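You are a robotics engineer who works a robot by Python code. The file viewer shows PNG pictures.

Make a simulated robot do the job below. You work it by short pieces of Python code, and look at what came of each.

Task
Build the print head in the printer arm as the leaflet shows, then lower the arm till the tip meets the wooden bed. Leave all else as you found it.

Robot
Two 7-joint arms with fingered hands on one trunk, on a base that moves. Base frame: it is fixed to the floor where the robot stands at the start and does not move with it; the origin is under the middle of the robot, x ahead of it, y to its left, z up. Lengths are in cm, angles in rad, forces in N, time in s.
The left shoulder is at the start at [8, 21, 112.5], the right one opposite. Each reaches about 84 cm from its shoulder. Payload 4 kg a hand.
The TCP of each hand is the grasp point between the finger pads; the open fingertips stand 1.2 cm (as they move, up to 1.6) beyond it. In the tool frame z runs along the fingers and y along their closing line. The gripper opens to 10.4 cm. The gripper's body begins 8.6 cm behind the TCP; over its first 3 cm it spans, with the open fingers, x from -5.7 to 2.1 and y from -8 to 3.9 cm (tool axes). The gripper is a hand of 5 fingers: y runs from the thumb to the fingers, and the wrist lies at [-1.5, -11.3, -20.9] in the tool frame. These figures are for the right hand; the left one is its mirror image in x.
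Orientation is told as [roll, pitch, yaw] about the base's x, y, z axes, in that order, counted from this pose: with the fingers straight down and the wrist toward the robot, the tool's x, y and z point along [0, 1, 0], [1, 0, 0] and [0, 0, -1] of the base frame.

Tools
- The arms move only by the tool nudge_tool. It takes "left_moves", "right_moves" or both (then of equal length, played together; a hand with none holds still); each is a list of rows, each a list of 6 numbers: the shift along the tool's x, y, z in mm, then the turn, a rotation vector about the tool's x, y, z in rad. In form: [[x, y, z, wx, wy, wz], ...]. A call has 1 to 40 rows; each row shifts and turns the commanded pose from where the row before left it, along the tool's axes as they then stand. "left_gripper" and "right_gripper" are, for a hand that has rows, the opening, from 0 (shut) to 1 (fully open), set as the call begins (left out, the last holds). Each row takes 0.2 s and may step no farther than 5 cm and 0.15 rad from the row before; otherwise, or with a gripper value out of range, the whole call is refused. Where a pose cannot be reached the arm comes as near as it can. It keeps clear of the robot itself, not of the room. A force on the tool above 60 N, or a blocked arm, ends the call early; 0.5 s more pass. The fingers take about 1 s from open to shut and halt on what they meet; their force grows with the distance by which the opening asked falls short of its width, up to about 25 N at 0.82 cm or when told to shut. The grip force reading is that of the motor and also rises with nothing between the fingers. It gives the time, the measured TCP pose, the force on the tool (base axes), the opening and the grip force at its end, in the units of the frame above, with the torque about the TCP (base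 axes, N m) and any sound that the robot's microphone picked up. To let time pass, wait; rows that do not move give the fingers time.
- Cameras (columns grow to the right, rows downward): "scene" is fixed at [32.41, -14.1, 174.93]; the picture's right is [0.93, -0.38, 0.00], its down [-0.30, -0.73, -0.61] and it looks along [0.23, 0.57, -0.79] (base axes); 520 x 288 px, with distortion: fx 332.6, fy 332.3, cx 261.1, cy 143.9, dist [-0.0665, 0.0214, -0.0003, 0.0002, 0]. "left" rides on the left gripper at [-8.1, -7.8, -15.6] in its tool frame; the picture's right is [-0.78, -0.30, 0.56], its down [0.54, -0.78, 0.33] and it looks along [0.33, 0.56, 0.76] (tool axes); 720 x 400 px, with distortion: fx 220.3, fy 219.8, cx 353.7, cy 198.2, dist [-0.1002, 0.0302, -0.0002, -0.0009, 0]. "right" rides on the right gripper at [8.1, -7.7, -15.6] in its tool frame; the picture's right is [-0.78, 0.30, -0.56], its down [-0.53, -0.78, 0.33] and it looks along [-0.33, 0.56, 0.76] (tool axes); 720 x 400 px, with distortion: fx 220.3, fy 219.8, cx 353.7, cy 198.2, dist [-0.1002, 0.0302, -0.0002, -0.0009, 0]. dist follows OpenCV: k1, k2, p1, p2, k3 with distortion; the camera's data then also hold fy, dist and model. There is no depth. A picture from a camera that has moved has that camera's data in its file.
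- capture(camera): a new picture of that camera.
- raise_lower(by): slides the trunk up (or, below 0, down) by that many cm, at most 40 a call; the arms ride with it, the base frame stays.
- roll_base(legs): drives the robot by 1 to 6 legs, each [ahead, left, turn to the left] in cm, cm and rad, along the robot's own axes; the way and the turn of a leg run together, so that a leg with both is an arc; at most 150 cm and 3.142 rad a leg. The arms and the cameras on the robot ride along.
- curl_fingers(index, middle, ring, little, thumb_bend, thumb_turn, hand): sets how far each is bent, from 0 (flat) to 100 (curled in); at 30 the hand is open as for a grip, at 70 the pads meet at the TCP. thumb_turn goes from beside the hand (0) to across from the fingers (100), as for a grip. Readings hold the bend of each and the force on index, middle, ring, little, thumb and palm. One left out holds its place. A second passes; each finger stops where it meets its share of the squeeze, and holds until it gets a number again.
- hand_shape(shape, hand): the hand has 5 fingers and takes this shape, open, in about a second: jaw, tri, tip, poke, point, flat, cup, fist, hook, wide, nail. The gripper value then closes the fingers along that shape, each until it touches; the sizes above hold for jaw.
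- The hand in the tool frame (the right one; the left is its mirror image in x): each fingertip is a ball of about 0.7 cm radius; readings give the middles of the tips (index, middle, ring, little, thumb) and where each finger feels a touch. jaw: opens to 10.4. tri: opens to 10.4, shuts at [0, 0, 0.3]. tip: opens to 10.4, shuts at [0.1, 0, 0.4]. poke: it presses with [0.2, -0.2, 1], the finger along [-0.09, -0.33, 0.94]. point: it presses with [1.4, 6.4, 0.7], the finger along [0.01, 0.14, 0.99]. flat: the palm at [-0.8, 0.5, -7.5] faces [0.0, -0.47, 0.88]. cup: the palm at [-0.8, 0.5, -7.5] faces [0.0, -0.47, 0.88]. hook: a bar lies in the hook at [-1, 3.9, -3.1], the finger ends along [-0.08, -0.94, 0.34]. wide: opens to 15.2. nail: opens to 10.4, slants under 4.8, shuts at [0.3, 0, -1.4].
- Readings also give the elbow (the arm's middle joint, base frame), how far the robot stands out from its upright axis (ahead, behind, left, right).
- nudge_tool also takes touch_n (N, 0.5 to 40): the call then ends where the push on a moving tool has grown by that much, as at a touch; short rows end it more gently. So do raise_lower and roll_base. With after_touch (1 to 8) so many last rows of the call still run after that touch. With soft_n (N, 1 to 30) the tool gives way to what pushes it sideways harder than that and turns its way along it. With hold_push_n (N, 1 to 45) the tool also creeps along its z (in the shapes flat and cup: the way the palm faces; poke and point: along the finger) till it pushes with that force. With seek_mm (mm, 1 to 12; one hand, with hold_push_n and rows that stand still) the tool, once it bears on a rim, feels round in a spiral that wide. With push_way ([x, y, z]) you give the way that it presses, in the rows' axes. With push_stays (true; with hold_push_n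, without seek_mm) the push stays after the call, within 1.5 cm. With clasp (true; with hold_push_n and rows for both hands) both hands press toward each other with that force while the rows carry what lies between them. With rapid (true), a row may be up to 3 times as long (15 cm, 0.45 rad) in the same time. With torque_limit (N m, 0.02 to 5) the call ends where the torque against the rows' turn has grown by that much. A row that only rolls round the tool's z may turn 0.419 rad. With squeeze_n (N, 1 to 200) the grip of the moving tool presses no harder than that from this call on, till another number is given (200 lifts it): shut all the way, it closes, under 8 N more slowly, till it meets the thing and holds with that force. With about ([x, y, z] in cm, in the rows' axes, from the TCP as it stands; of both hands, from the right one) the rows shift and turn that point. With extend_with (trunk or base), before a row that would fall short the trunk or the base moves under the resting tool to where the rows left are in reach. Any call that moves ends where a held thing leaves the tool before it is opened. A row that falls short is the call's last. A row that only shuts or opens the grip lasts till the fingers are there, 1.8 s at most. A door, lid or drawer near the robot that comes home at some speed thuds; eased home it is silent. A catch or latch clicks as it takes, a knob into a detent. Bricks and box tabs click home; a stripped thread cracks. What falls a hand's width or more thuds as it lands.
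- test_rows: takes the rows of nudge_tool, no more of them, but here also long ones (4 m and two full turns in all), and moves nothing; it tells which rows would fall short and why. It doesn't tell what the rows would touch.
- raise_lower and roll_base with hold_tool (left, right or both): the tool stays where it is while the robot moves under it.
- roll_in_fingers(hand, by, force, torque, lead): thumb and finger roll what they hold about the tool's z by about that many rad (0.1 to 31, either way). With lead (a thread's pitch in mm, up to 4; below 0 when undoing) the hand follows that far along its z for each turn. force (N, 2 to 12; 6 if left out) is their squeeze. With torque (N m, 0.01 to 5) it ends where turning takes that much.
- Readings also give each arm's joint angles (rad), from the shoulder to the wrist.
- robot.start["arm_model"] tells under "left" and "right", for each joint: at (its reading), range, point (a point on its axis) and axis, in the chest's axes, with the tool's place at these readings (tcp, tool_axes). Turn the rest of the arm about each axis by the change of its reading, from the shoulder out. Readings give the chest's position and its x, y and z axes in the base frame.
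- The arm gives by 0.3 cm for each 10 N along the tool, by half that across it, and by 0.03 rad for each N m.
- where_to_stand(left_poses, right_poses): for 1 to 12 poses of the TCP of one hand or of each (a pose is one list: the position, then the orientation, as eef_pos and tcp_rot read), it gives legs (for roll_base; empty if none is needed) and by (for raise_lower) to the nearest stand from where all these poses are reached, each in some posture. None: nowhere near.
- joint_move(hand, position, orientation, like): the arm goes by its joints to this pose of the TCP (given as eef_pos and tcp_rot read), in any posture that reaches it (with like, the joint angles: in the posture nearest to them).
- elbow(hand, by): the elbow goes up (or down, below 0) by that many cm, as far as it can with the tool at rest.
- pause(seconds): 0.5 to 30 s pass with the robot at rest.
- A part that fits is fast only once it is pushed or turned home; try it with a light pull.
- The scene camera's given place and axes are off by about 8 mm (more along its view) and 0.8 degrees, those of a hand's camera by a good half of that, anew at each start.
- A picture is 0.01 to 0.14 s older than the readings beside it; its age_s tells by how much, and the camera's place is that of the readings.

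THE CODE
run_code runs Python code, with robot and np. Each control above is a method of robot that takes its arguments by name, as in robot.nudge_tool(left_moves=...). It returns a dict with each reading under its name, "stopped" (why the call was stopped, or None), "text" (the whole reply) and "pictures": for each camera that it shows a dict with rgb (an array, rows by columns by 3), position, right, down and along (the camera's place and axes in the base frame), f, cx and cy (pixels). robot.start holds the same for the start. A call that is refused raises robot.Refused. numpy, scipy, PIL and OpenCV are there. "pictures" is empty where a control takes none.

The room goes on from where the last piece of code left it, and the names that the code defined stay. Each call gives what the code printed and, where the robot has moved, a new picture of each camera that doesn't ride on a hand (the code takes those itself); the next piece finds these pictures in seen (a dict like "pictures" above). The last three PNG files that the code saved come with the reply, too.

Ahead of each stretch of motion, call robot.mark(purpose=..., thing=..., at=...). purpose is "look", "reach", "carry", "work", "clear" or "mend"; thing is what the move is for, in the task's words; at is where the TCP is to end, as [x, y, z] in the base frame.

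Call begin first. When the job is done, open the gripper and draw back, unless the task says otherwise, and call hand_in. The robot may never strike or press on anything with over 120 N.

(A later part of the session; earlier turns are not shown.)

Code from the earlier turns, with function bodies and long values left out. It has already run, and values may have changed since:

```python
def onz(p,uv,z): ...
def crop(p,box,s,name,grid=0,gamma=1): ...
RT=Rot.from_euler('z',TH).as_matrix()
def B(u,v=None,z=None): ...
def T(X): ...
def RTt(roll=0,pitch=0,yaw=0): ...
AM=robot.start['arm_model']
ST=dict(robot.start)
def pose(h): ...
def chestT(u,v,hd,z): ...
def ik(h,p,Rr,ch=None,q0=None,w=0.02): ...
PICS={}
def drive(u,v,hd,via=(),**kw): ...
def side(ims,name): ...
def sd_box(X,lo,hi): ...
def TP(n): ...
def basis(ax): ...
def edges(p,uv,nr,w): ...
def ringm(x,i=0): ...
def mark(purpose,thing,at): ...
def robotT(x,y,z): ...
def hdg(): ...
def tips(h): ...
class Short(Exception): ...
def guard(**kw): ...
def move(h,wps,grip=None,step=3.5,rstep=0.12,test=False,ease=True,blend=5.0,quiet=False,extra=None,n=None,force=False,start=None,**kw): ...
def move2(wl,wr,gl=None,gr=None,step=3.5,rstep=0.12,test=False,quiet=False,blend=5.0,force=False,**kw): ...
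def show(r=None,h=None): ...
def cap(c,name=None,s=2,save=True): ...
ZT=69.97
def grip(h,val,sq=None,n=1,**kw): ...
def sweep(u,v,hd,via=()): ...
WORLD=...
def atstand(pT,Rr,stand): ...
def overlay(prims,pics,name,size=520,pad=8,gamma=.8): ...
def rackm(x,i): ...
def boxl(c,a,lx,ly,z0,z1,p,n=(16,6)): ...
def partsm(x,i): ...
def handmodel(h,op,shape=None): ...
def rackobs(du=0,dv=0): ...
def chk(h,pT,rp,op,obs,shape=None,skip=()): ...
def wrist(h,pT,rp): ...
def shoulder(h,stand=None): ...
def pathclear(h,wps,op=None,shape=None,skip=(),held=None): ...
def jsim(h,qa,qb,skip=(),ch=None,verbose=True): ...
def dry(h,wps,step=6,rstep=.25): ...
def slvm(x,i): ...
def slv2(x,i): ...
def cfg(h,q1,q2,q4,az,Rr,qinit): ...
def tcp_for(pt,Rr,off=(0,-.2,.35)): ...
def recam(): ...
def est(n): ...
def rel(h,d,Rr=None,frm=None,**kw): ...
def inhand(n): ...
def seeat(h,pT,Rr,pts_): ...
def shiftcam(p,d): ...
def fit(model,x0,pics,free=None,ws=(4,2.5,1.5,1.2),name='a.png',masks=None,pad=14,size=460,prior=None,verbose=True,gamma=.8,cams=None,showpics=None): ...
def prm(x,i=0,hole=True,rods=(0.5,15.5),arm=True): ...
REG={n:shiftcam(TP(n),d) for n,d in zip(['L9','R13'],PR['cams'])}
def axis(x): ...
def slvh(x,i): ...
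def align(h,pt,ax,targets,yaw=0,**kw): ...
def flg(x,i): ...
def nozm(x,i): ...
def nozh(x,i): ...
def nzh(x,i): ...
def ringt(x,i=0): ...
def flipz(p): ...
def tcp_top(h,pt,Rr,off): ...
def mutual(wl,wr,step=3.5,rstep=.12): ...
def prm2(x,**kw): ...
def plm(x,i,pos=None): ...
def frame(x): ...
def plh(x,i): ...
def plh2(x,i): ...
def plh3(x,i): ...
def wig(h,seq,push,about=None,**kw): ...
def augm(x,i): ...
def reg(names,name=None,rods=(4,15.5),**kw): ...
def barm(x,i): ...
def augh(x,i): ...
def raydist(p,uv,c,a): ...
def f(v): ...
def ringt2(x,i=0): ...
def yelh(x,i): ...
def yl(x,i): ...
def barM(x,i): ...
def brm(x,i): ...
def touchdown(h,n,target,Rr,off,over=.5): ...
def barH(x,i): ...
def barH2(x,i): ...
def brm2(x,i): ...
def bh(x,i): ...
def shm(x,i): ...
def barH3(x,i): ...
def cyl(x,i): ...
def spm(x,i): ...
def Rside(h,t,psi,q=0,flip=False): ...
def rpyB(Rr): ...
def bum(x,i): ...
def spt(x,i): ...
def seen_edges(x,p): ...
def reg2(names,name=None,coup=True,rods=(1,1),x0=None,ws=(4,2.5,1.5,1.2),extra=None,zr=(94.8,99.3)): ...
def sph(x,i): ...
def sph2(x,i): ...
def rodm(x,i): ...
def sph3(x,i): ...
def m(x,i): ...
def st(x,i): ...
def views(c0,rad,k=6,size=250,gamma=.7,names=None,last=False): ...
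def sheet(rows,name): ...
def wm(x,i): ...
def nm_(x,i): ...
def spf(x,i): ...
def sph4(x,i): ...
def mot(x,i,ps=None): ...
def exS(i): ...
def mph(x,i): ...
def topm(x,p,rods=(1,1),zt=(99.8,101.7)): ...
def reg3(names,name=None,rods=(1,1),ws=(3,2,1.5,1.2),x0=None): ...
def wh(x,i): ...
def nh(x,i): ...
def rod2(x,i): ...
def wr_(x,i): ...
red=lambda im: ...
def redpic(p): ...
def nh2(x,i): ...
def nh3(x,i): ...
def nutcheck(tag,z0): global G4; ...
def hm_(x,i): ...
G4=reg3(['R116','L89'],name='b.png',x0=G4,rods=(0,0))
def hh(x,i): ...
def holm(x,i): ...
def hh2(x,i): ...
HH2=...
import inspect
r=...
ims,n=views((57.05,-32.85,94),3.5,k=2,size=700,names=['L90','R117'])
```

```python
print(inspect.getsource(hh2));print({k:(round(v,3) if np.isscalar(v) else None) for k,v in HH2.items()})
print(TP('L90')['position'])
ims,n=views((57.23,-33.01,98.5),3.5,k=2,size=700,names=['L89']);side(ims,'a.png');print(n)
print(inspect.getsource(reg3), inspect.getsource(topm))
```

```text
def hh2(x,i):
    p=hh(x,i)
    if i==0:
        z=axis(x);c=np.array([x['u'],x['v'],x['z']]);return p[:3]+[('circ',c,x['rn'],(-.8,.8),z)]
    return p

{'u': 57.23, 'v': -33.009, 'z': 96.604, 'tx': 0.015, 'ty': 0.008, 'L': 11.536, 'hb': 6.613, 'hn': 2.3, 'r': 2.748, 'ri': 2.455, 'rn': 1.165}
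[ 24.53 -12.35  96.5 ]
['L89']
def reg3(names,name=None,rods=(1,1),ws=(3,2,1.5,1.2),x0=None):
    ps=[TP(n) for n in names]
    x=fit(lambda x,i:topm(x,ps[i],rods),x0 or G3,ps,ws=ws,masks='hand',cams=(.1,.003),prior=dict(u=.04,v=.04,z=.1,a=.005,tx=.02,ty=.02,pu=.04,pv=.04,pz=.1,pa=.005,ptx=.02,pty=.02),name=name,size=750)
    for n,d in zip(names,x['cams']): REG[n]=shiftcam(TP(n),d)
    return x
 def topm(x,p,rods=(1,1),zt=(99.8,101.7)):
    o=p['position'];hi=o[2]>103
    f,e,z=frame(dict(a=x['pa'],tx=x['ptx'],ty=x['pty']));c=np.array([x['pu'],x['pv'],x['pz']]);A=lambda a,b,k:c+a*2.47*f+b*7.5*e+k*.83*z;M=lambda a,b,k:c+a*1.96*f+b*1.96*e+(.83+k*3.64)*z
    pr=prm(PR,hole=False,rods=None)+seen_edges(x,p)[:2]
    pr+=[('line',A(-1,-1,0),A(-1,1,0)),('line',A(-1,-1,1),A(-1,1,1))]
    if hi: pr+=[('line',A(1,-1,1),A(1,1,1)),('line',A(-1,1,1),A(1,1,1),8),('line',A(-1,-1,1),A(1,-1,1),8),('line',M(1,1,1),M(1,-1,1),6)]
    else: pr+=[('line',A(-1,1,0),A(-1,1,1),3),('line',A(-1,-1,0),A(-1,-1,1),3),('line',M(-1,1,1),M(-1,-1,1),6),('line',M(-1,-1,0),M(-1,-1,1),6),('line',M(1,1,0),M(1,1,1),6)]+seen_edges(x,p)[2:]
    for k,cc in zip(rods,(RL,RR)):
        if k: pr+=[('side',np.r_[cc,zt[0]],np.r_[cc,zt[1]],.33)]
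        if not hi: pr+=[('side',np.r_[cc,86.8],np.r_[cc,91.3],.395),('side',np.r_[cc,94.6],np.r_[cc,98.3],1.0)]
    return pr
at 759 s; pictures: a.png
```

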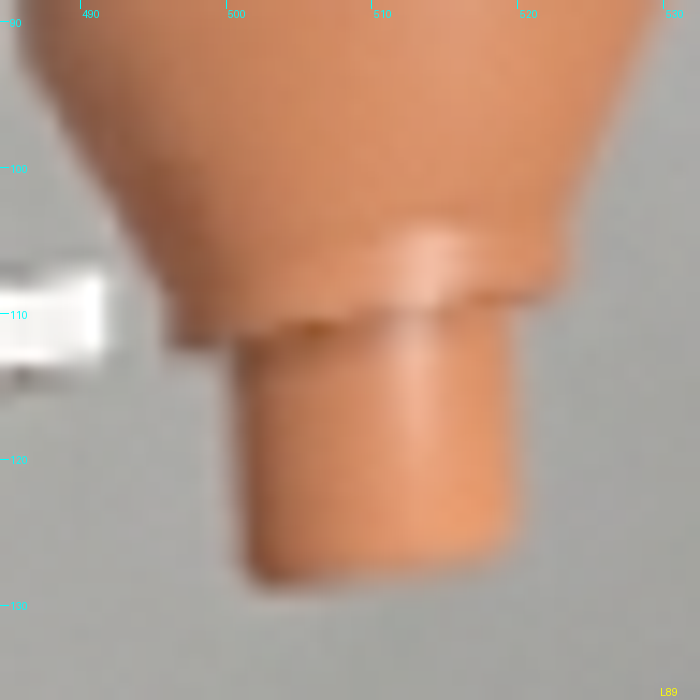

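```python
WORLD['hop']=('c',(57.05,-32.85),2.78,94.3,103.55)
WORLD.pop('mplate',None)
p0=T(pose('right')[0]);R0=pose('right')[1]
up=[(p0+[0,-1,5],None)]
for nm,Rr,a,b in [('grasp',RTt(-.8,0,1.57),(76.3,-61.25,72),(91,-61.24,72)),('grasp2',RTt(-.4,0,1.57),(76.8,-61.25,72),(91.5,-61.24,72)),('grasp3',RTt(0,0,1.57),(79,-61.25,72),(93.7,-61.24,72)),('push',RTt(0,0,0),(70,-60.1,71.7),(86,-60.1,71.7)),('push2',RTt(0,-.4,0),(70,-60.1,71.7),(88,-60.1,71.7))]:
    w=up+[((62,-50,103),None),(np.array(a)+[0,0,6],Rr),(a,Rr),(b,Rr),(np.array(b)+[-2,0,6],Rr)]
    print(nm,dry('right',w))
for yaw in (-1.2,-.9,-.6,-.3,0,.3,.6,.95,1.3):
    q,e,el,wr=ik('right',B(60,-85,72),RTt(0,0,yaw));print(yaw,q.round(2),round(e,2),el.round(0))
print(np.array(AM['right']['range']).round(2).tolist())
ims,n=views((60,-85,71),4,k=5,size=300);side(ims,'a.png');print(n)
```

```text
grasp (15, "right hand would fall short: row 5, 6, 7, 8, 9, 10, 11, 12, 13, 14, 15 (row 5: the arm would meet the robot's body; short by 0.9 cm and 0.052 rad; another posture of the arm reaches the last pose; with extend_with the robot looks for a place from which the rows are in reach)")
grasp2 (15, "right hand would fall short: row 5, 6, 7, 8, 9, 10, 11, 12, 13, 14, 15 (row 5: the arm would meet the robot's body; short by 1.5 cm and 0.07 rad; another posture of the arm reaches the last pose; with extend_with the robot looks for a place from which the rows are in reach)")
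grasp3 (14, "right hand would fall short: row 5, 6, 7, 8, 9, 10, 11, 12, 13, 14 (row 5: the arm would meet the robot's body; short by 4.1 cm and 0.175 rad; another posture of the arm reaches the last pose; with extend_with the robot looks for a place from which the rows are in reach)")
push (14, "right hand would fall short: row 5, 6, 7, 8, 9, 10, 11, 12, 13, 14 (row 5: the arm would meet the robot's body; short by 2.0 cm and 0.017 rad; another posture of the arm reaches the last pose; with extend_with the robot looks for a place from which the rows are in reach)")
push2 (14, "right hand would fall short: row 5, 6, 7, 8, 9, 10, 11, 12, 13, 14 (row 5: the arm would meet the robot's body; short by 2.6 cm and 0.035 rad; another posture of the arm reaches the last pose; with extend_with the robot looks for a place from which the rows are in reach)")
-1.2 [ 0.68  0.55  1.73  1.83  0.01 -1.34 -1.01] 0.0 [ 42. -54.  87.]
-0.9 [ 0.92  0.66  1.67  1.75 -0.   -1.56 -1.41] 0.0 [ 47. -56.  89.]
-0.6 [ 1.11  0.76  1.6   1.64 -0.11 -1.74 -1.74] 0.0 [ 50. -60.  90.]
-0.3 [ 1.25  0.84  1.54  1.5  -0.25 -1.88 -2.02] 0.0 [ 52. -62.  92.]
0 [ 1.35  0.9   1.48  1.36 -0.4  -1.97 -2.27] 0.0 [ 53. -65.  93.]
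0.3 [ 1.41  1.    1.51  1.21 -0.65 -2.   -2.54] 0.0 [ 54. -67.  96.]
0.6 [ 1.44  1.08  1.54  1.08 -0.89 -2.   -2.78] 0.0 [ 56. -68.  98.]
0.95 [ 1.45  1.11  1.52  0.92 -1.09 -2.   -2.99] 0.41 [ 56. -68.  99.]
1.3 [-0.85 -0.96  2.03  0.87  1.25 -2.   -2.42] 0.0 [ 39. -85.  94.]
[[-1.87, 1.87], [-1.15, 2.16], [-2.57, 2.57], [0.03, 2.57], [-2.86, 2.86], [-2.01, 2.01], [-3.0, 3.0]]
['R67', 'R21', 'R66', 'R117', 'L58']
at 759 s; pictures: scene, a.png
```

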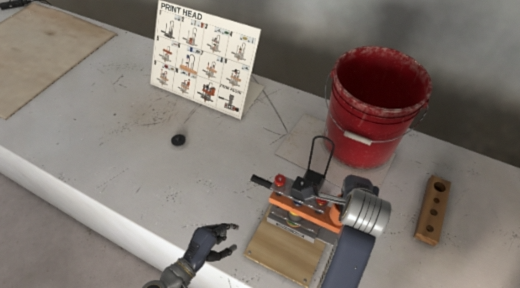

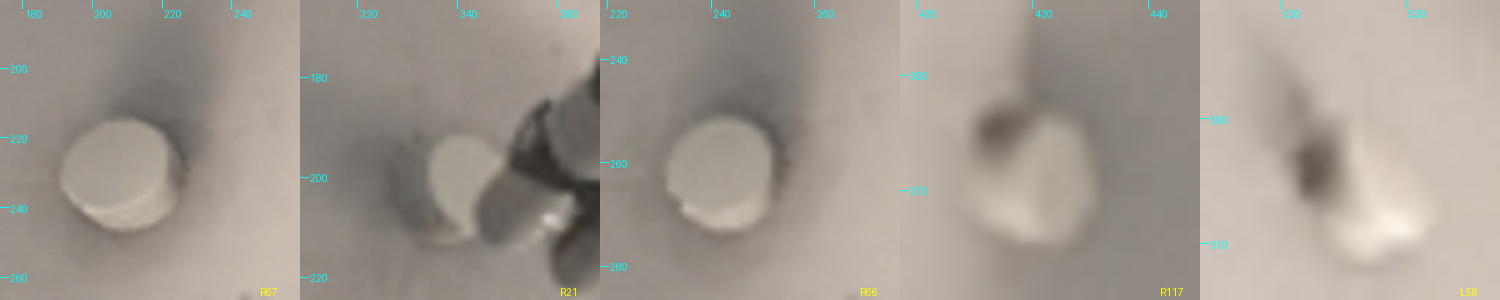

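```python
def dryat(h,wps,stand,pre=(),**k):
    return dry(h,list(pre)+[atstand(p,R,stand) for p,R in wps],**k)
pre=[(p0+[0,-1,5],None)]
for S1 in [(5,-55,.3),(5,-45,0),(5,-50,.5),(5,-35,-.2)]:
    print(S1)
    for nm,Rr,a,b in [('grasp+',RTt(-.8,0,1.57),(76.3,-61.25,72),(91,-61.24,72)),('grasp-',RTt(.6,0,-1.57),(77,-61.25,72),(91.7,-61.24,72)),('push',RTt(0,0,0),(70,-60.1,71.7),(86,-60.1,71.7)),('push2',RTt(0,-.4,0),(70,-60.1,71.7),(88,-60.1,71.7))]:
        w=[(np.array(a)+[0,0,6],Rr),(a,Rr),(b,Rr),(np.array(b)+[-2,0,6],Rr),((60,-85,78),RTt(0,0,-.5)),((60,-85,72),RTt(0,0,-.5))]
        print('  ',nm,dryat('right',w,S1,pre))
```

```text
(5, -55, 0.3)
   grasp+ (25, 'right hand would fall short: row 13, 14, 15, 16 (row 13: joint 4 at its end (1 is at the shoulder); short by 2.1 cm and 0.0 rad; another posture of the arm reaches the last pose; with extend_with the robot looks for a place from which the rows are in reach)')
   grasp- (19, 'right hand would fall short: row 8, 9, 10, 11, 12, 13 (row 8: joint 4 at its end (1 is at the shoulder); short by 5.6 cm and 0.017 rad; another posture of the arm reaches the last pose; with extend_with the robot looks for a place from which the rows are in reach)')
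   push (19, 'right hand would fall short: row 11, 12 (row 11: joint 4 at its end (1 is at the shoulder); short by 3.2 cm and 0.0 rad; another posture of the arm reaches the last pose; with extend_with the robot looks for a place from which the rows are in reach)')
   push2 (19, 'every row is in reach')
(5, -45, 0)
   grasp+ (26, 'right hand would fall short: row 11, 12, 13, 14, 15, 16, 17, 18, 19 (row 11: joint 4 at its end (1 is at the shoulder); short by 0.7 cm and 0.035 rad; another posture of the arm reaches the last pose; with extend_with the robot looks for a place from which the rows are in reach)')
   grasp- (21, 'right hand would fall short: row 8, 9, 10, 11, 12, 13, 14, 15 (row 8: joint 4 at its end (1 is at the shoulder); short by 2.0 cm and 0.035 rad; another posture of the arm reaches the last pose; with extend_with the robot looks for a place from which the rows are in reach)')
   push (20, 'right hand would fall short: row 10, 11, 12, 13, 14, 15 (row 10: joint 4 at its end (1 is at the shoulder); short by 5.4 cm and 0.0 rad; another posture of the arm reaches the last pose; with extend_with the robot looks for a place from which the rows are in reach)')
   push2 (20, 'right hand would fall short: row 10, 11, 12, 13, 14 (row 10: joint 4 at its end (1 is at the shoulder); short by 1.8 cm and 0.0 rad; another posture of the arm reaches the last pose; with extend_with the robot looks for a place from which the rows are in reach)')
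(5, -50, 0.5)
   grasp+ (24, 'every row is in reach')
   grasp- (19, 'every row is in reach')
   push (18, 'every row is in reach')
   push2 (18, 'every row is in reach')
(5, -35, -0.2)
   grasp+ (27, 'right hand would fall short: row 11, 12, 13, 14, 15, 16, 17, 18, 19, 20, 21, 22 (row 11: joint 4 at its end (1 is at the shoulder); short by 2.4 cm and 0.14 rad; another posture of the arm reaches the last pose; with extend_with the robot looks for a place from which the rows are in reach)')
   grasp- (21, 'right hand would fall short: row 8, 9, 10, 11, 12, 13, 14, 15, 16, 17 (row 8: joint 4 at its end (1 is at the shoulder); short by 2.1 cm and 0.035 rad; another posture of the arm reaches the last pose; with extend_with the robot looks for a place from which the rows are in reach)')
   push (20, 'right hand would fall short: row 8, 9, 10, 11, 12, 13, 14, 15, 16 (row 8: joint 4 at its end (1 is at the shoulder); short by 1.9 cm and 0.052 rad; another posture of the arm reaches the last pose; with extend_with the robot looks for a place from which the rows are in reach)')
   push2 (21, 'right hand would fall short: row 10, 11, 12, 13, 14, 15, 16, 17 (row 10: joint 4 at its end (1 is at the shoulder); short by 3.7 cm and 0.0 rad; another posture of the arm reaches the last pose; with extend_with the robot looks for a place from which the rows are in reach)')
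at 759 s; pictures: scene
```

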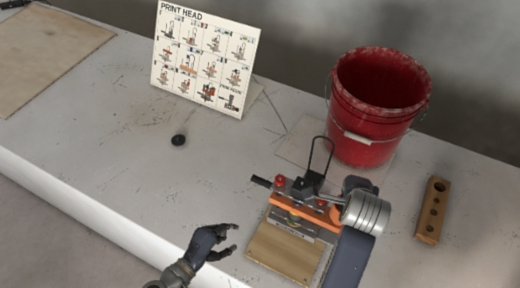

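```python
mark('clear','hopper',p0+[0,-1,5.5])
rel('right',[[0,0,.05]],grip=.72,n=3)
print(ST['right_fingertips'])
rel('right',[[0,0,3],[0,-1,5.5]],step=2)
cap('left','L91',save=False);cap('right','R118',save=False)
ims,n=views((57.05,-32.85,98),8,k=2,size=700,names=['L91','R118']);side(ims,'a.png');print(n)
```

```text
right [ 56.85 -32.95 102.27] rpy [0.004, -0.018, 0.147] F [ 0.7 -0.2  0.4] open 7.54 ff [0.0, 0.0, 0.0, 0.0, 0.0, 0.0] q [-0.64, 1.44, 1.03, 1.84, -1.5, -1.47, -0.1] elb [ 20. -35. 108.]
 t 761.0 base [  6.38 -63.27] 1.196 chest z 112.26
   stops so far : 1
[[0.91, 4.42, 0.38], [-0.93, 4.41, 0.37], [-2.5, -0.74, -5.6], [-3.67, -0.87, -6.26], [-0.02, -4.56, 0.3]]
right [ 56.14 -33.48 107.76] rpy [0.004, -0.018, 0.147] F [-0.3 -0.2 -0.3] open 7.54 ff [0.1, 0.1, 0.0, 0.0, 0.0, 0.0] q [-0.6, 1.56, 0.91, 1.78, -1.61, -1.56, -0.14] elb [ 21. -35. 111.]
 t 762.5 base [  6.38 -63.27] 1.196 chest z 112.26
   stops so far : 1
['R118', 'L91']
at 762 s; pictures: scene, a.png
```

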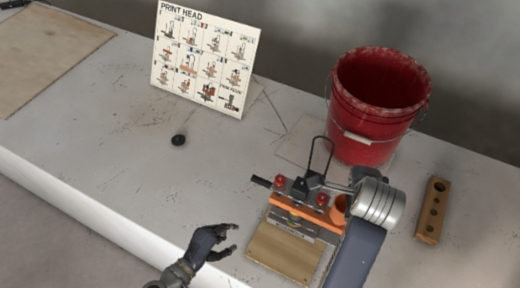

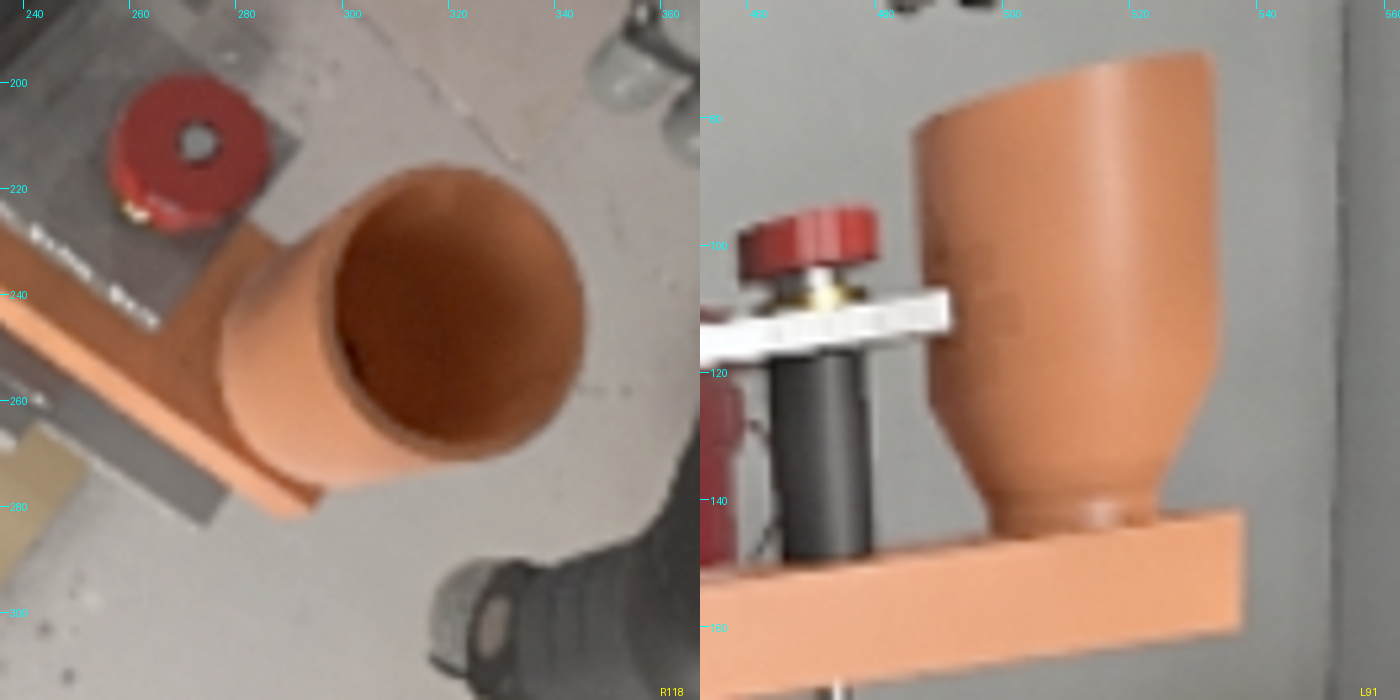

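```python
g=reg3(['R118','L91'],x0=G4,rods=(0,0),name=None)
def hs(x,i):
    z=axis(x);c=np.array([x['u'],x['v'],x['z']])
    if i==0: return [('circ',c,x['r'],(-np.pi,np.pi),z),('circ',c,x['ri'],(-np.pi,np.pi),z)]
    return [('side',c-z*6.2,c-z*.3,x['r']),('circ',c,x['r'],(np.pi-1.9,np.pi+.7),z)]
HT=fit(hs,dict(u=57.05,v=-32.85,z=103.5,tx=0,ty=0,r=2.75,ri=2.46),[REG['R118'],REG['L91']],name='a.png',size=700,prior=dict(tx=.02,ty=.02))
S1=(6,-52,.55)
pl_,Rl_=pose('left')
for t in np.linspace(0,1,5):
    s=np.array([6.38,-63.27,1.196])*(1-t)+np.array(S1)*t
    q,e,el,wr=ik('left',pl_,Rl_,ch=chestT(*s,112.3));print(q.round(2),round(e,2),el.round(0))
sweep(*S1)
```

```text
u 56.97±0.02, v -21.46±0.02, z 91.71±0.03, a -0.002±0.002, tx 0.045±0.007, ty 0.001±0.003, pu 57.11±0.02, pv -21.50±0.02, pz 98.69±0.03, pa -0.00±0.00, ptx 0.01±0.01, pty 0.00±0.00 | med 0.21 px
  cam offsets [[-0.12, -0.04, 0.14, -0.57, -0.55, 0.9], [0.11, -0.02, 0.1, 3.2, -0.18, 1.73]]
u 56.69±0.03, v -32.63±0.02, z 104.30±0.05, tx 0.001±0.013, ty 0.009±0.009, r 2.73±0.01, ri 2.50±0.02 | med 0.23 px
[ 0.03  0.88 -0.68  1.01  1.19 -0.75  0.37] 0.0 [ -4. -27.  92.]
[ 0.09  0.65 -0.41  1.31  0.89 -0.91  0.45] 0.0 [ -1. -28.  87.]
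[ 0.17  0.46 -0.26  1.56  0.76 -1.01  0.48] 0.0 [  1. -28.  85.]
[ 0.26  0.3  -0.16  1.77  0.7  -1.08  0.49] 0.0 [  2. -28.  83.]
[ 0.37  0.14 -0.1   1.96  0.67 -1.12  0.49] 0.0 [  3. -28.  82.]
base u range 5.3..6.4 {'rodL': -2.0, 'rodR': 0.7, 'arm': 3.5, 'tab': 5.8, 'beam': 3.5, 'block': 1.3, 'cable': 1.9, 'lever': 4.3, 'stack': 2.2, 'plate': 0.7, 'barrel': -1.6, 'shaft': -2.9, 'yel': -1.4, 'bar': -3.3, 'brg': -3.0, 'coup': -3.5, 'spL': -2.1, 'spR': 1.1, 'mp': -1.7, 'mot': -0.8, 'msh': 2.3, 'nutL': 1.1, 'nutR': 1.5, 'hop': 2.7}
at 762 s; pictures: a.png
```

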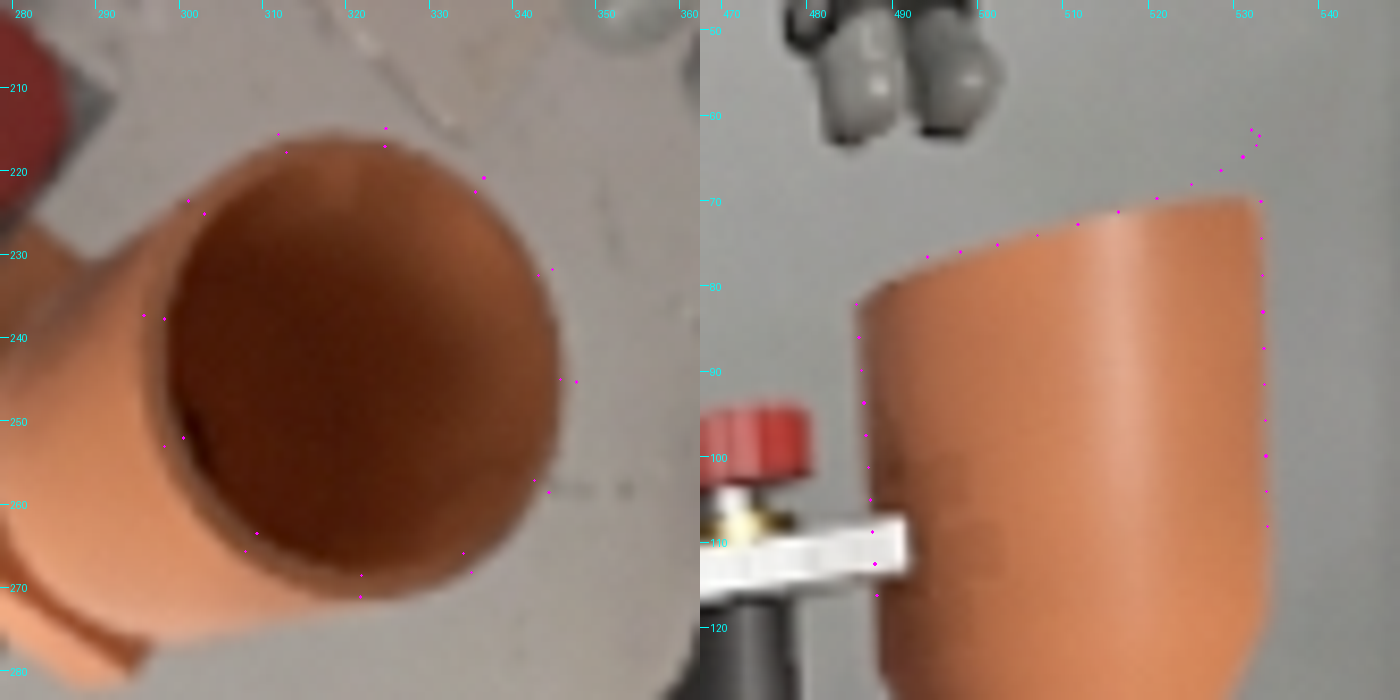

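```python
g=reg3(['R118','L91'],x0=G4,rods=(0,0),name='b.png');print({k:round(v,3) for k,v in G4.items() if np.isscalar(v)})
def hs(x,i):
    z=axis(x);c=np.array([x['u'],x['v'],x['z']])
    if i==0: return [('circ',c,x['r'],'far',z),('circ',c,x['ri'],'full',z),('side',c-z*6.2,c-z*.3,x['r'])]
    return [('side',c-z*6.2,c-z*.3,x['r']),('circ',c,x['r'],'near',z)]
HT=fit(hs,dict(u=57.05,v=-32.85,z=103.5,tx=0,ty=0,r=2.75,ri=2.46),[REG['R118'],REG['L91']],name='a.png',size=700,prior=dict(tx=.02,ty=.02))
```

```text
u 56.97±0.02, v -21.46±0.02, z 91.71±0.03, a -0.002±0.002, tx 0.045±0.007, ty 0.001±0.003, pu 57.11±0.02, pv -21.50±0.02, pz 98.69±0.03, pa -0.00±0.00, ptx 0.01±0.01, pty 0.00±0.00 | med 0.21 px
  cam offsets [[-0.12, -0.04, 0.14, -0.57, -0.55, 0.9], [0.11, -0.02, 0.1, 3.2, -0.18, 1.73]]
{'u': 56.962, 'v': -21.462, 'z': 91.732, 'a': -0.001, 'tx': 0.044, 'ty': 0.004, 'pu': 57.091, 'pv': -21.509, 'pz': 98.721, 'pa': -0.004, 'ptx': 0.008, 'pty': -0.001}
u 57.15±0.02, v -32.93±0.02, z 103.35±0.03, tx 0.025±0.010, ty -0.010±0.007, r 2.78±0.01, ri 2.66±0.02 | med 0.21 px
at 762 s; pictures: b.png, a.png
```

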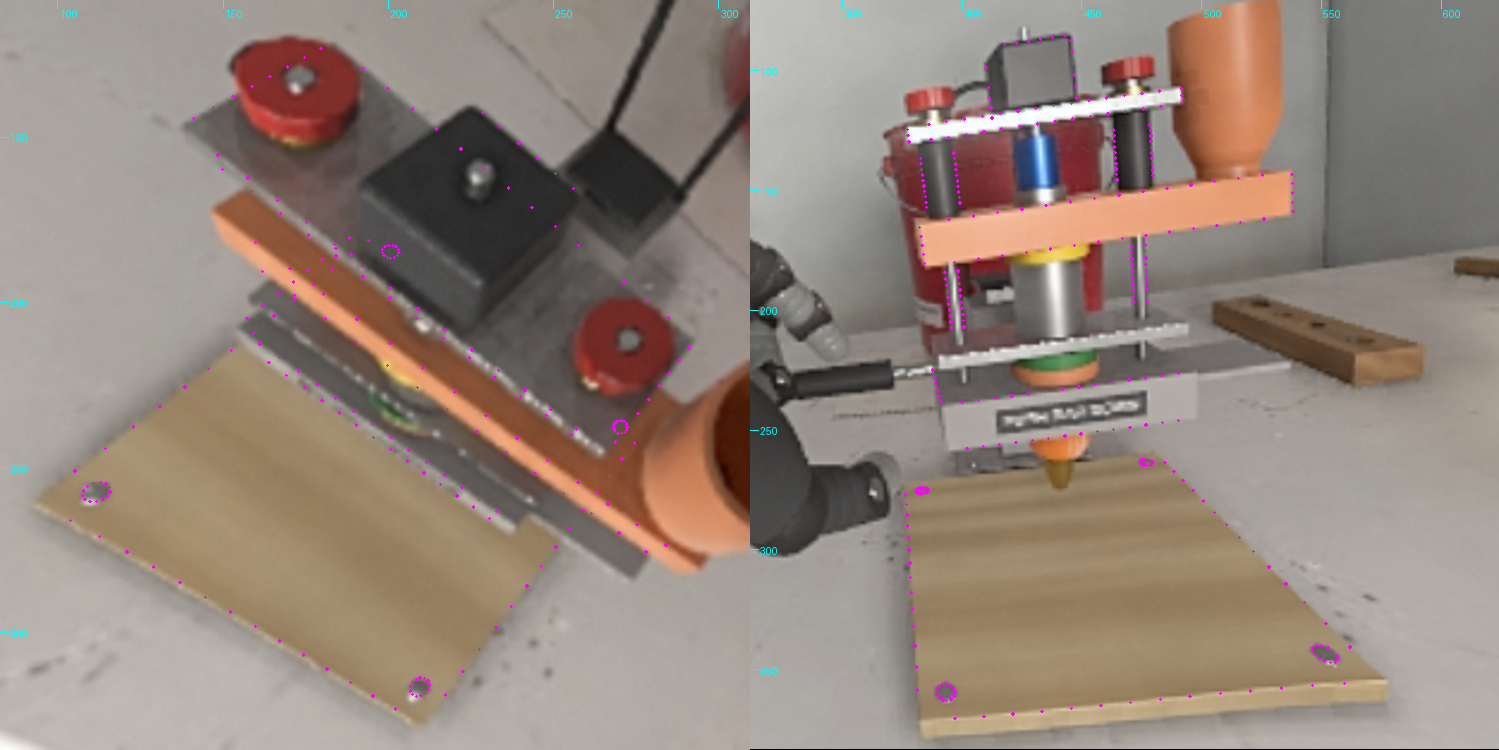

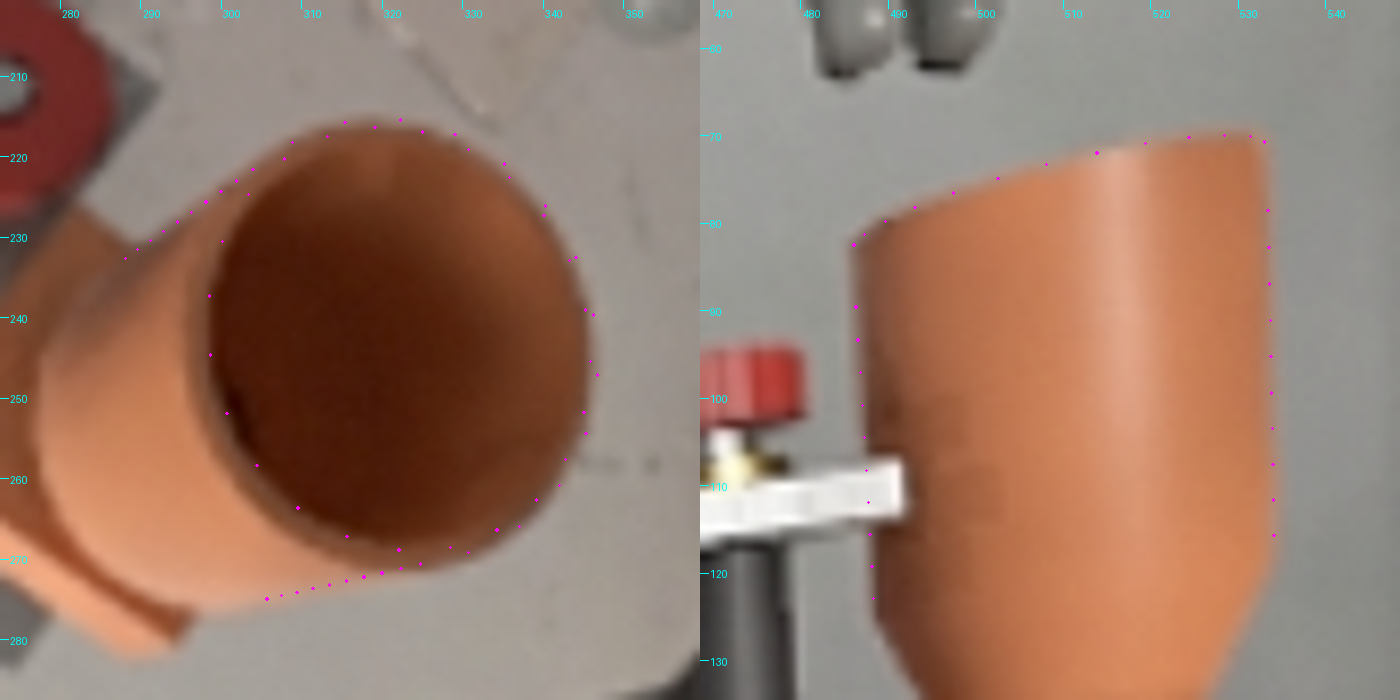

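```python
HT=fit(hs,dict(u=57.05,v=-32.85,z=103.5,tx=0,ty=0,r=2.76,ri=2.47),[REG['R118'],REG['L91']],free=['u','v','z','tx','ty'],name=None,prior=dict(tx=.02,ty=.02),ws=(2,1.5,1.2))
mark('reach','wooden rack',[76.5,-61.25,72])
drive(*S1,hold_tool='left')
cap('right','R119',s=1.5)
for nm,Rr,a,b in [('grasp+',RTt(-.8,0,1.57),(76.3,-61.25,72),(91,-61.24,72)),('grasp-',RTt(.5,0,-1.57),(77,-61.25,72.2),(91.7,-61.24,72.2)),('grasp-',RTt(.3,0,-1.57),(77,-61.25,72.2),(91.7,-61.24,72.2))]:
    w=[(np.array(a)+[0,0,6],Rr),(a,Rr),(b,Rr),(np.array(b)+[-2,0,6],Rr),((60,-85,78),RTt(0,0,-.5)),((60,-85,72),RTt(0,0,-.5))]
    print('  ',nm,dry('right',w));pathclear('right',w[:4],op=8.8,shape='tri',skip=('rack',))
    for pp in (a,b): q,e,el,wr=ik('right',B(*pp),Rr);print(q.round(2),round(e,2),el.round(0),wr.round(0))
```

```text
u 56.99±0.02, v -32.86±0.01, z 103.39±0.02, tx -0.000±0.007, ty 0.002±0.005 | med 0.14 px
left [41.63 -9.68 89.52] rpy [-0.7, -0.745, 0.348] F [ 0.3 -0.4  0.4] open 3.9 ff [0.1, 0.1, 0.0, 0.0, 0.0, 0.0] q [1.06, 0.26, -0.73, 1.66, 1.55, -1.09, -0.74] elb [  0. -24.  83.]
right [ 63.73 -57.69 107.8 ] rpy [0.005, -0.017, -0.493] F [-0.3 -0.2 -0.6] open 7.54 ff [0.1, 0.0, 0.1, 0.0, 0.1, 0.0] q [-0.6, 1.56, 0.91, 1.78, -1.61, -1.56, -0.13] elb [ 35. -37. 111.]
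 t 768.1 base [  6.31 -51.56] 0.557 chest z 112.2
   stops so far : 1
   grasp+ (23, 'right hand would fall short: row 22, 23 (row 22: joint 3 at its end (1 is at the shoulder); short by 2.2 cm and 0.122 rad; another posture of the arm reaches the last pose; with extend_with the robot looks for a place from which the rows are in reach)')
clearance (cm, at share of path): {'table': (-2.1, 0.78)}
[ 0.07  0.77  1.01  1.18 -0.15 -1.57 -2.99] 0.0 [ 42. -55.  90.] [ 68. -68.  94.]
[ 0.57  1.25  1.51  0.04 -1.   -1.03 -2.86] 1.09 [ 53. -64. 103.] [ 81. -67.  94.]
   grasp- (18, 'every row is in reach')
clearance (cm, at share of path): {'table': (-0.7, 0.7)}
[-0.64  0.67  1.54  1.35 -1.29 -0.42  1.06] 0.0 [ 29. -47.  89.] [ 58. -55.  86.]
[ 0.1   0.87  0.82  0.58 -1.65 -0.52  1.59] 0.0 [ 44. -54.  92.] [ 73. -55.  86.]
   grasp- (18, 'every row is in reach')
clearance (cm, at share of path): {'table': (0.0, 0.68)}
[-0.52  0.79  1.48  1.33 -1.18 -0.61  0.75] 0.0 [ 33. -46.  91.] [ 61. -55.  89.]
[ 0.15  1.01  0.95  0.46 -1.57 -0.64  1.29] 0.0 [ 47. -54.  95.] [ 76. -55.  89.]
at 768 s; pictures: scene, R119.png
```

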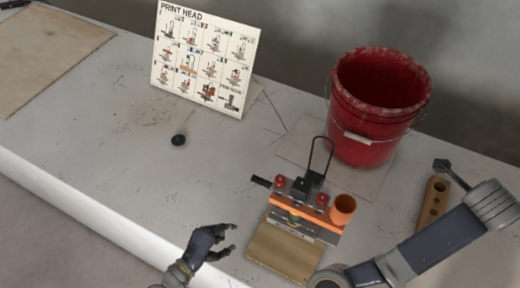

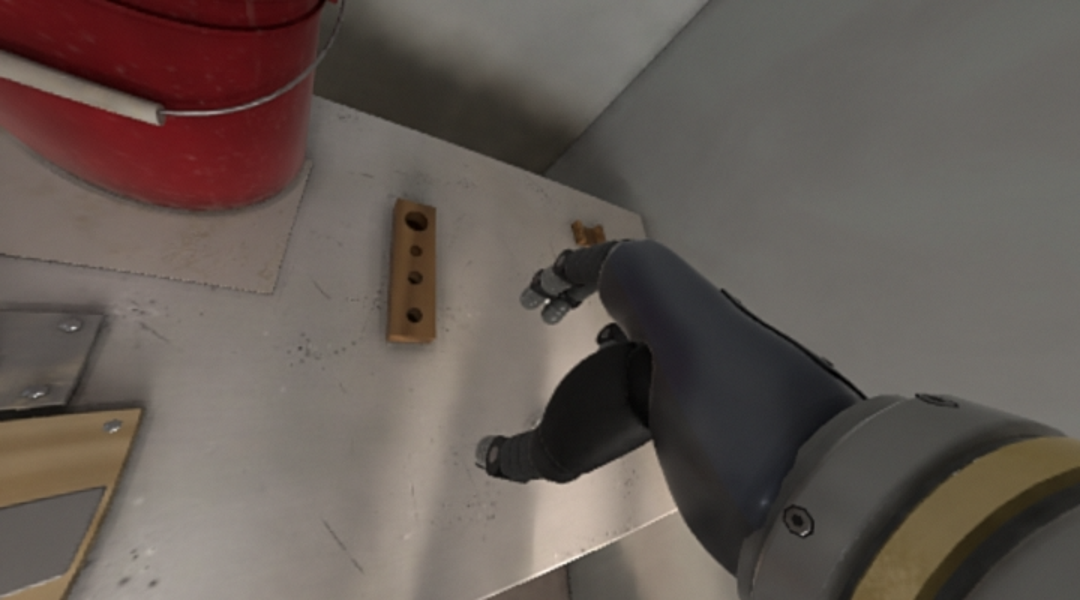

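```python
p=TP('R119')
crop(PICS['R119'],(240,120,310,240),7,'a.png')
for uv in [(258.3,221),(289.5,223.5),(264,132.5),(290,137.5)]:
    print(uv,np.round(onz(p,uv,73.2),2))
```

```text
(p, uv, z)
(258.3, 221) [ 75.46 -57.23  73.2 ]
(289.5, 223.5) [ 75.25 -64.38  73.2 ]
(264, 132.5) [ 99.57 -57.64  73.2 ]
(290, 137.5) [100.05 -64.72  73.2 ]
at 768 s; pictures: a.png
```

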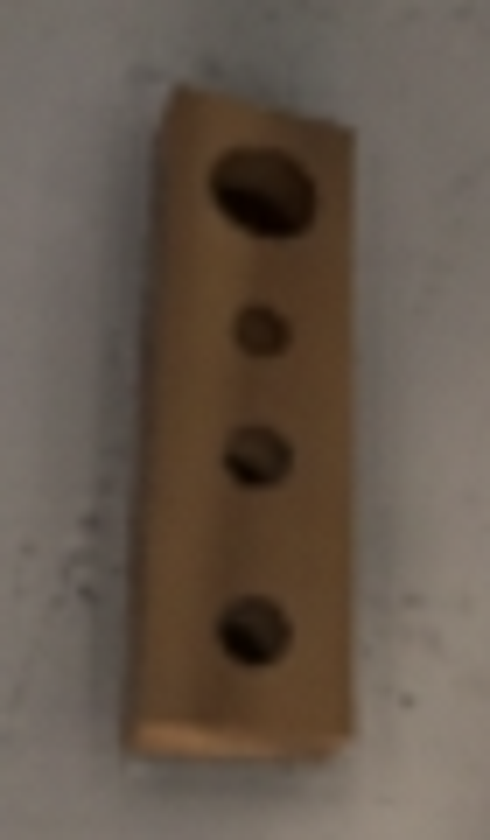

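```python
for uv in [(262,223),(290,225),(265,132.5),(290.5,138)]:
    print(uv,np.round(onz(p,uv,73.2),2))
Rg=RTt(.3,0,-1.57);a=np.array([77.6,-61.2,72.1]);b=a+[14.75,0,0]
hm=handmodel('right',8.9,'tri');X=a+T(hm[:,:3]@Rg.T);print('min z',(X[:,2]-hm[:,3]).min().round(2), 'rack',(sd_box(X,*WORLD['rack'][1:])-hm[:,3]).min().round(2))
print(ST['right_shape'])
w=[(a+[-1,0,7],Rg),(a,Rg)]
pathclear('right',w,op=8.9,shape='tri');print(dry('right',w+[(b,Rg)]))
```

```text
(262, 223) [ 75.04 -58.04  73.2 ]
(290, 225) [ 74.89 -64.49  73.2 ]
(265, 132.5) [ 99.65 -57.89  73.2 ]
(290.5, 138) [ 99.92 -64.87  73.2 ]
min z 69.86 rack -0.77
tri
clearance (cm, at share of path): {'rack': (-0.8, 1.0), 'table': (-0.1, 1.0)}
(9, 'every row is in reach')
at 768 s; pictures: scene
```

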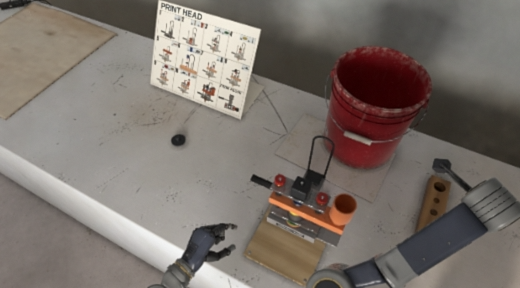

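```python
print((RT.T@Rg).round(2))
i=np.argmin(X[:,2]-hm[:,3]);print(hm[i],X[i]);i=np.argmin(sd_box(X,*WORLD['rack'][1:])-hm[:,3]);print(hm[i],X[i])
print(T([0,0,0]),ZT)
```

```text
[[ 0.62  0.72  0.31]
 [ 0.76 -0.65 -0.01]
 [ 0.2   0.24 -0.95]]
[ 0.  -5.2  0.3  0.7  1. ] [ 73.96 -57.8   70.56]
[0.87 5.15 0.4  0.7  1.  ] [ 81.96 -63.91  73.13]
[0. 0. 0.] 69.97
at 768 s; pictures: none, as the robot has not moved
```

```python
print(R0.round(3))
import types
used=[n for n,f in globals().items() if isinstance(f,types.FunctionType) and 'R0' in f.__code__.co_names];print(used)
for nm in ['p0','p','a','b','X','w','g','i','hm','up','pre','q','e','el','wr','n','ims','r','S1','s','t','uv','Rr','nm','yaw','pp','f','pl_','Rl_','HT','Rg']:
    u=[n for n,f in globals().items() if isinstance(f,types.FunctionType) and any(ins.opname=='LOAD_GLOBAL' and ins.argval==nm for ins in __import__('dis').get_instructions(f))]
    if u: print(nm,u)
```

```text
[[-0.76  0.66  0.01]
 [ 0.66  0.76  0.02]
 [ 0.    0.02 -1.  ]]
['rpy2R', 'R2rpy', 'rpyB']
at 768 s; pictures: none, as the robot has not moved
```

```python
R0bad=R0.copy();R0=np.array([[0.,1,0],[1,0,0],[0,0,-1]])
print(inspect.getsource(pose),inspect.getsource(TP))
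for nm in ['R118','L91','R119']:
    pt,Rt=PICS[nm]['tool'];PICS[nm]['tool']=(pt,Rt@R0bad.T@R0)
print((RT.T@pose('right')[1]).round(2));print(np.round(PICS['R119']['tool'][1]-pose('right')[1],4).max())
show()
for nm,Rr,a,b in [('grasp+',RTt(-.8,0,1.57),(76.3,-61.25,72),(91,-61.24,72)),('grasp-',RTt(.5,0,-1.57),(77.4,-61.25,72.2),(92.1,-61.24,72.2)),('grasp-',RTt(.3,0,-1.57),(77.4,-61.25,72.1),(92.1,-61.24,72.1)),('grasp-',RTt(.3,-.3,-1.57),(77.4,-61.25,72.1),(92.1,-61.24,72.1)),('push',RTt(0,0,0),(70,-60.1,71.7),(86,-60.1,71.7)),('push2',RTt(0,-.4,0),(70,-60.1,71.7),(88,-60.1,71.7))]:
    w=[(np.array(a)+[0,0,6],Rr),(a,Rr),(b,Rr),(np.array(b)+[-2,0,6],Rr),((60,-85,78),RTt(0,0,-.5)),((60,-85,72),RTt(0,0,-.5))]
    print('  ',nm,dry('right',w));pathclear('right',w[:2],op=8.8,shape='tri')
    for pp in (a,b): q,e,el,wr=ik('right',B(*pp),Rr);print(q.round(2),round(e,2),el.round(0),wr.round(0))
```

```text
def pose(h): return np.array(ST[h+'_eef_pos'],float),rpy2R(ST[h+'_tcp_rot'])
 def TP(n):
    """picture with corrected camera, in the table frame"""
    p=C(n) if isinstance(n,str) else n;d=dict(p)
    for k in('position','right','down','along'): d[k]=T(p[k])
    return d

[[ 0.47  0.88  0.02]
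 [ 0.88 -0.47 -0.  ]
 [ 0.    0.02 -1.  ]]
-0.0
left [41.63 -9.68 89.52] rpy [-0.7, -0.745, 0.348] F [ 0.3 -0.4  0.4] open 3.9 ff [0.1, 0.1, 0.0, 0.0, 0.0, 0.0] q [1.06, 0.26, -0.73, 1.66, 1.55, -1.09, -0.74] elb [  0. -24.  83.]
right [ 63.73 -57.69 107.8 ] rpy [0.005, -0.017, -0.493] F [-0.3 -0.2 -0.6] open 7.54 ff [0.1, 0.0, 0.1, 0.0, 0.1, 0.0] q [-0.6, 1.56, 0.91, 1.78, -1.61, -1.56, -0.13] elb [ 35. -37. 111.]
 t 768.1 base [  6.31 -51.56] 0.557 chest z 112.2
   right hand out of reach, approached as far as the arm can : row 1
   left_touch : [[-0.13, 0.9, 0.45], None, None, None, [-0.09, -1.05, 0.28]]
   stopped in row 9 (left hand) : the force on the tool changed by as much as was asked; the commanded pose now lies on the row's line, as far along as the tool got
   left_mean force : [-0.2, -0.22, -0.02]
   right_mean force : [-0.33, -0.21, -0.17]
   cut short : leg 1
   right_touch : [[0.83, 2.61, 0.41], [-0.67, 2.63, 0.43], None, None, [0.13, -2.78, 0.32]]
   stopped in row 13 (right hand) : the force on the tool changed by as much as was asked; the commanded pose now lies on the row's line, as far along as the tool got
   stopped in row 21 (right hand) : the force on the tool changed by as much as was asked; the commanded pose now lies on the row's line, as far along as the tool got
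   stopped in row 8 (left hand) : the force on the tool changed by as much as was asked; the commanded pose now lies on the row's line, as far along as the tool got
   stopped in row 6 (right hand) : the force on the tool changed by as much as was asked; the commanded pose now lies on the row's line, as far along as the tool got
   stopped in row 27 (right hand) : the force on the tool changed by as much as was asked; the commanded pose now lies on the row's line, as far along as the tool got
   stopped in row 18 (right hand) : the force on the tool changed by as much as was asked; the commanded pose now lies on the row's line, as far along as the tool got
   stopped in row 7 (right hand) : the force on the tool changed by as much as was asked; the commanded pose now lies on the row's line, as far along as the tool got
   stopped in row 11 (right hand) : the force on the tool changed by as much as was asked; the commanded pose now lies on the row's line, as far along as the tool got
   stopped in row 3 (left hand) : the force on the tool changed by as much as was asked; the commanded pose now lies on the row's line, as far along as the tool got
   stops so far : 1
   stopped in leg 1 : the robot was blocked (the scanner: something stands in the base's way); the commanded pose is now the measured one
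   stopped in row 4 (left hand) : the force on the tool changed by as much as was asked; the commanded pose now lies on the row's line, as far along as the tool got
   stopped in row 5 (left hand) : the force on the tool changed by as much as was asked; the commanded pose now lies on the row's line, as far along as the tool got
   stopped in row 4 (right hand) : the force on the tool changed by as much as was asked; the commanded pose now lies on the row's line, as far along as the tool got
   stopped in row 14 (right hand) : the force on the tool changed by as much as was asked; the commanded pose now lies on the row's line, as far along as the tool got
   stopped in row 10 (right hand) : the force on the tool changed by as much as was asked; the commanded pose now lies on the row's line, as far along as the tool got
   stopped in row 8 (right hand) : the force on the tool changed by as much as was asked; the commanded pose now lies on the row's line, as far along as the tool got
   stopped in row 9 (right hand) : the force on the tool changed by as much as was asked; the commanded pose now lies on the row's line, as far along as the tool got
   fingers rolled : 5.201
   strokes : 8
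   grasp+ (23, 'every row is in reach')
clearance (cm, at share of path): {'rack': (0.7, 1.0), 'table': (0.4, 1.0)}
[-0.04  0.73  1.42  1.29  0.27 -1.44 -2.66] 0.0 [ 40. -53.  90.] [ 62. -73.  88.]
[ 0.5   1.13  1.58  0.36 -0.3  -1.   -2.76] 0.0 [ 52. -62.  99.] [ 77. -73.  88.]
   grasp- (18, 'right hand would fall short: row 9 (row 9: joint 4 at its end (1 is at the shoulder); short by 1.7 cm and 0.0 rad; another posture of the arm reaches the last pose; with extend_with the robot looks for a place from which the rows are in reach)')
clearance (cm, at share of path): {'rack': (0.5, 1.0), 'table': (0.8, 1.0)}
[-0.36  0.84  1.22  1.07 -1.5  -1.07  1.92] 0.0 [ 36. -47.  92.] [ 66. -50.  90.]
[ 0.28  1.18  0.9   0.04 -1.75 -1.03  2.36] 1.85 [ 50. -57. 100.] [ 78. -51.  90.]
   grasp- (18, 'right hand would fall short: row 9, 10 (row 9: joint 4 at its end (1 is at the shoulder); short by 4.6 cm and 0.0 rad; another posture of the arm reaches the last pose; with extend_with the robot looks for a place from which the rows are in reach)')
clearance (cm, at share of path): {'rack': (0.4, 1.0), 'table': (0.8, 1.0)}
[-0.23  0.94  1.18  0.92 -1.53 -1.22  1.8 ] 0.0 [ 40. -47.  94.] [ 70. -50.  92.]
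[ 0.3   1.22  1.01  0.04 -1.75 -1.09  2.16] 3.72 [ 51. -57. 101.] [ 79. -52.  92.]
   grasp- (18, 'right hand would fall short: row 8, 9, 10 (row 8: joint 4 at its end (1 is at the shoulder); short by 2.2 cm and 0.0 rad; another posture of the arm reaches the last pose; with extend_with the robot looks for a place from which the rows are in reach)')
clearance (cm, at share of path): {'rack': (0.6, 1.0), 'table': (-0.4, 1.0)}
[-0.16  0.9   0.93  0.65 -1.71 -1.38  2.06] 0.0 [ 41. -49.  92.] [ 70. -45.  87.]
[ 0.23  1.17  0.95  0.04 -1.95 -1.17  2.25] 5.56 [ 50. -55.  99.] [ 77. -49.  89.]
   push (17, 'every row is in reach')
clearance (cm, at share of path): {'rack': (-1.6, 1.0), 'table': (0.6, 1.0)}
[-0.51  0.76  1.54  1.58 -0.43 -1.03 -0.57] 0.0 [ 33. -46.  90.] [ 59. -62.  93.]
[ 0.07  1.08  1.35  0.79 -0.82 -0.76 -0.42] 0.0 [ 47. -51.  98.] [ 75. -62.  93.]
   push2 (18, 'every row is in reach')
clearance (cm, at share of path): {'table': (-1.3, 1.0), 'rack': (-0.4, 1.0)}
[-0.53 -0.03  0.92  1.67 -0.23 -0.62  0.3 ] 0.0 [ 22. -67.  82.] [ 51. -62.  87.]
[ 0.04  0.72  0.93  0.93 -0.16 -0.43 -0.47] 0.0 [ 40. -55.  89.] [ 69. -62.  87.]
at 768 s; pictures: scene
```

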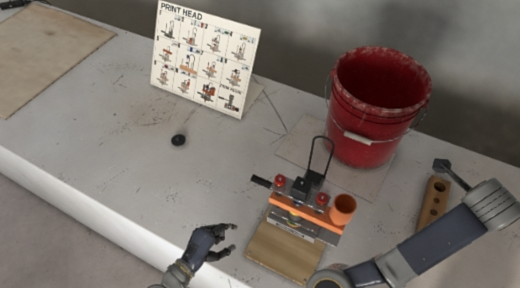

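```python
for ro,z in [(.7,72.2),(.8,72.2)]:
    Rg=RTt(ro,0,-1.57);ra=np.array([77.2,-61.24,z]);rb=ra+[14.8,0,0]
    w=[(ra+[-2,0,7],Rg),(ra,Rg),(rb,Rg),(rb+[-4,0,6],Rg),((61,-84,79),RTt(0,0,-.7)),((60,-85,72),RTt(0,0,-.7))]
    print(dry('right',w));pathclear('right',w[:2],op=8.9,shape='tri')
    for pp in (ra,rb): q,e,el,wr=ik('right',B(*pp),Rg);print(q.round(2),round(e,2),el.round(0),wr.round(0))
```

```text
(18, 'every row is in reach')
clearance (cm, at share of path): {'rack': (0.7, 1.0), 'table': (0.7, 1.0)}
[-0.48  0.71  1.24  1.16 -1.49 -0.94  2.12] 0.0 [ 33. -48.  89.] [ 63. -50.  87.]
[ 0.26  1.13  0.76  0.04 -1.78 -0.97  2.61] 0.42 [ 49. -56.  98.] [ 77. -50.  87.]
(18, 'every row is in reach')
clearance (cm, at share of path): {'rack': (0.6, 1.0), 'table': (0.5, 1.0)}
[-0.52  0.64  1.22  1.17 -1.5  -0.9   2.26] 0.0 [ 31. -49.  88.] [ 61. -50.  86.]
[ 0.25  1.09  0.69  0.05 -1.81 -0.94  2.76] 0.0 [ 49. -56.  97.] [ 76. -50.  86.]
at 768 s; pictures: scene
```

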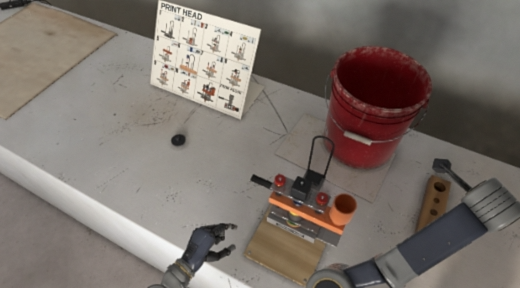

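```python
Rg=RTt(.8,0,-1.57);ra=np.array([76.9,-61.24,72.25]);rb=ra+[14.8,0,0]
mark('reach','wooden rack',ra)
move('right',[(ra+[-3,0,9],Rg),(ra+[-.7,0,3.2],Rg)],grip=.9,step=4,rstep=.13)
cap('right','R120',s=1.5)
```

```text
right [ 76.37 -61.14  75.56] rpy [0.802, -0.004, -1.571] F [-0.2 -0.4  0.5] open 9.45 ff [0.0, 0.1, 0.1, 0.0, 0.1, 0.0] q [-0.61, 0.74, 1.38, 1.3, -1.56, -0.85, 2.14] elb [ 30. -46.  90.]
 t 771.4 base [  6.3  -51.57] 0.557 chest z 112.24
   stops so far : 1
at 771 s; pictures: scene, R120.png
```

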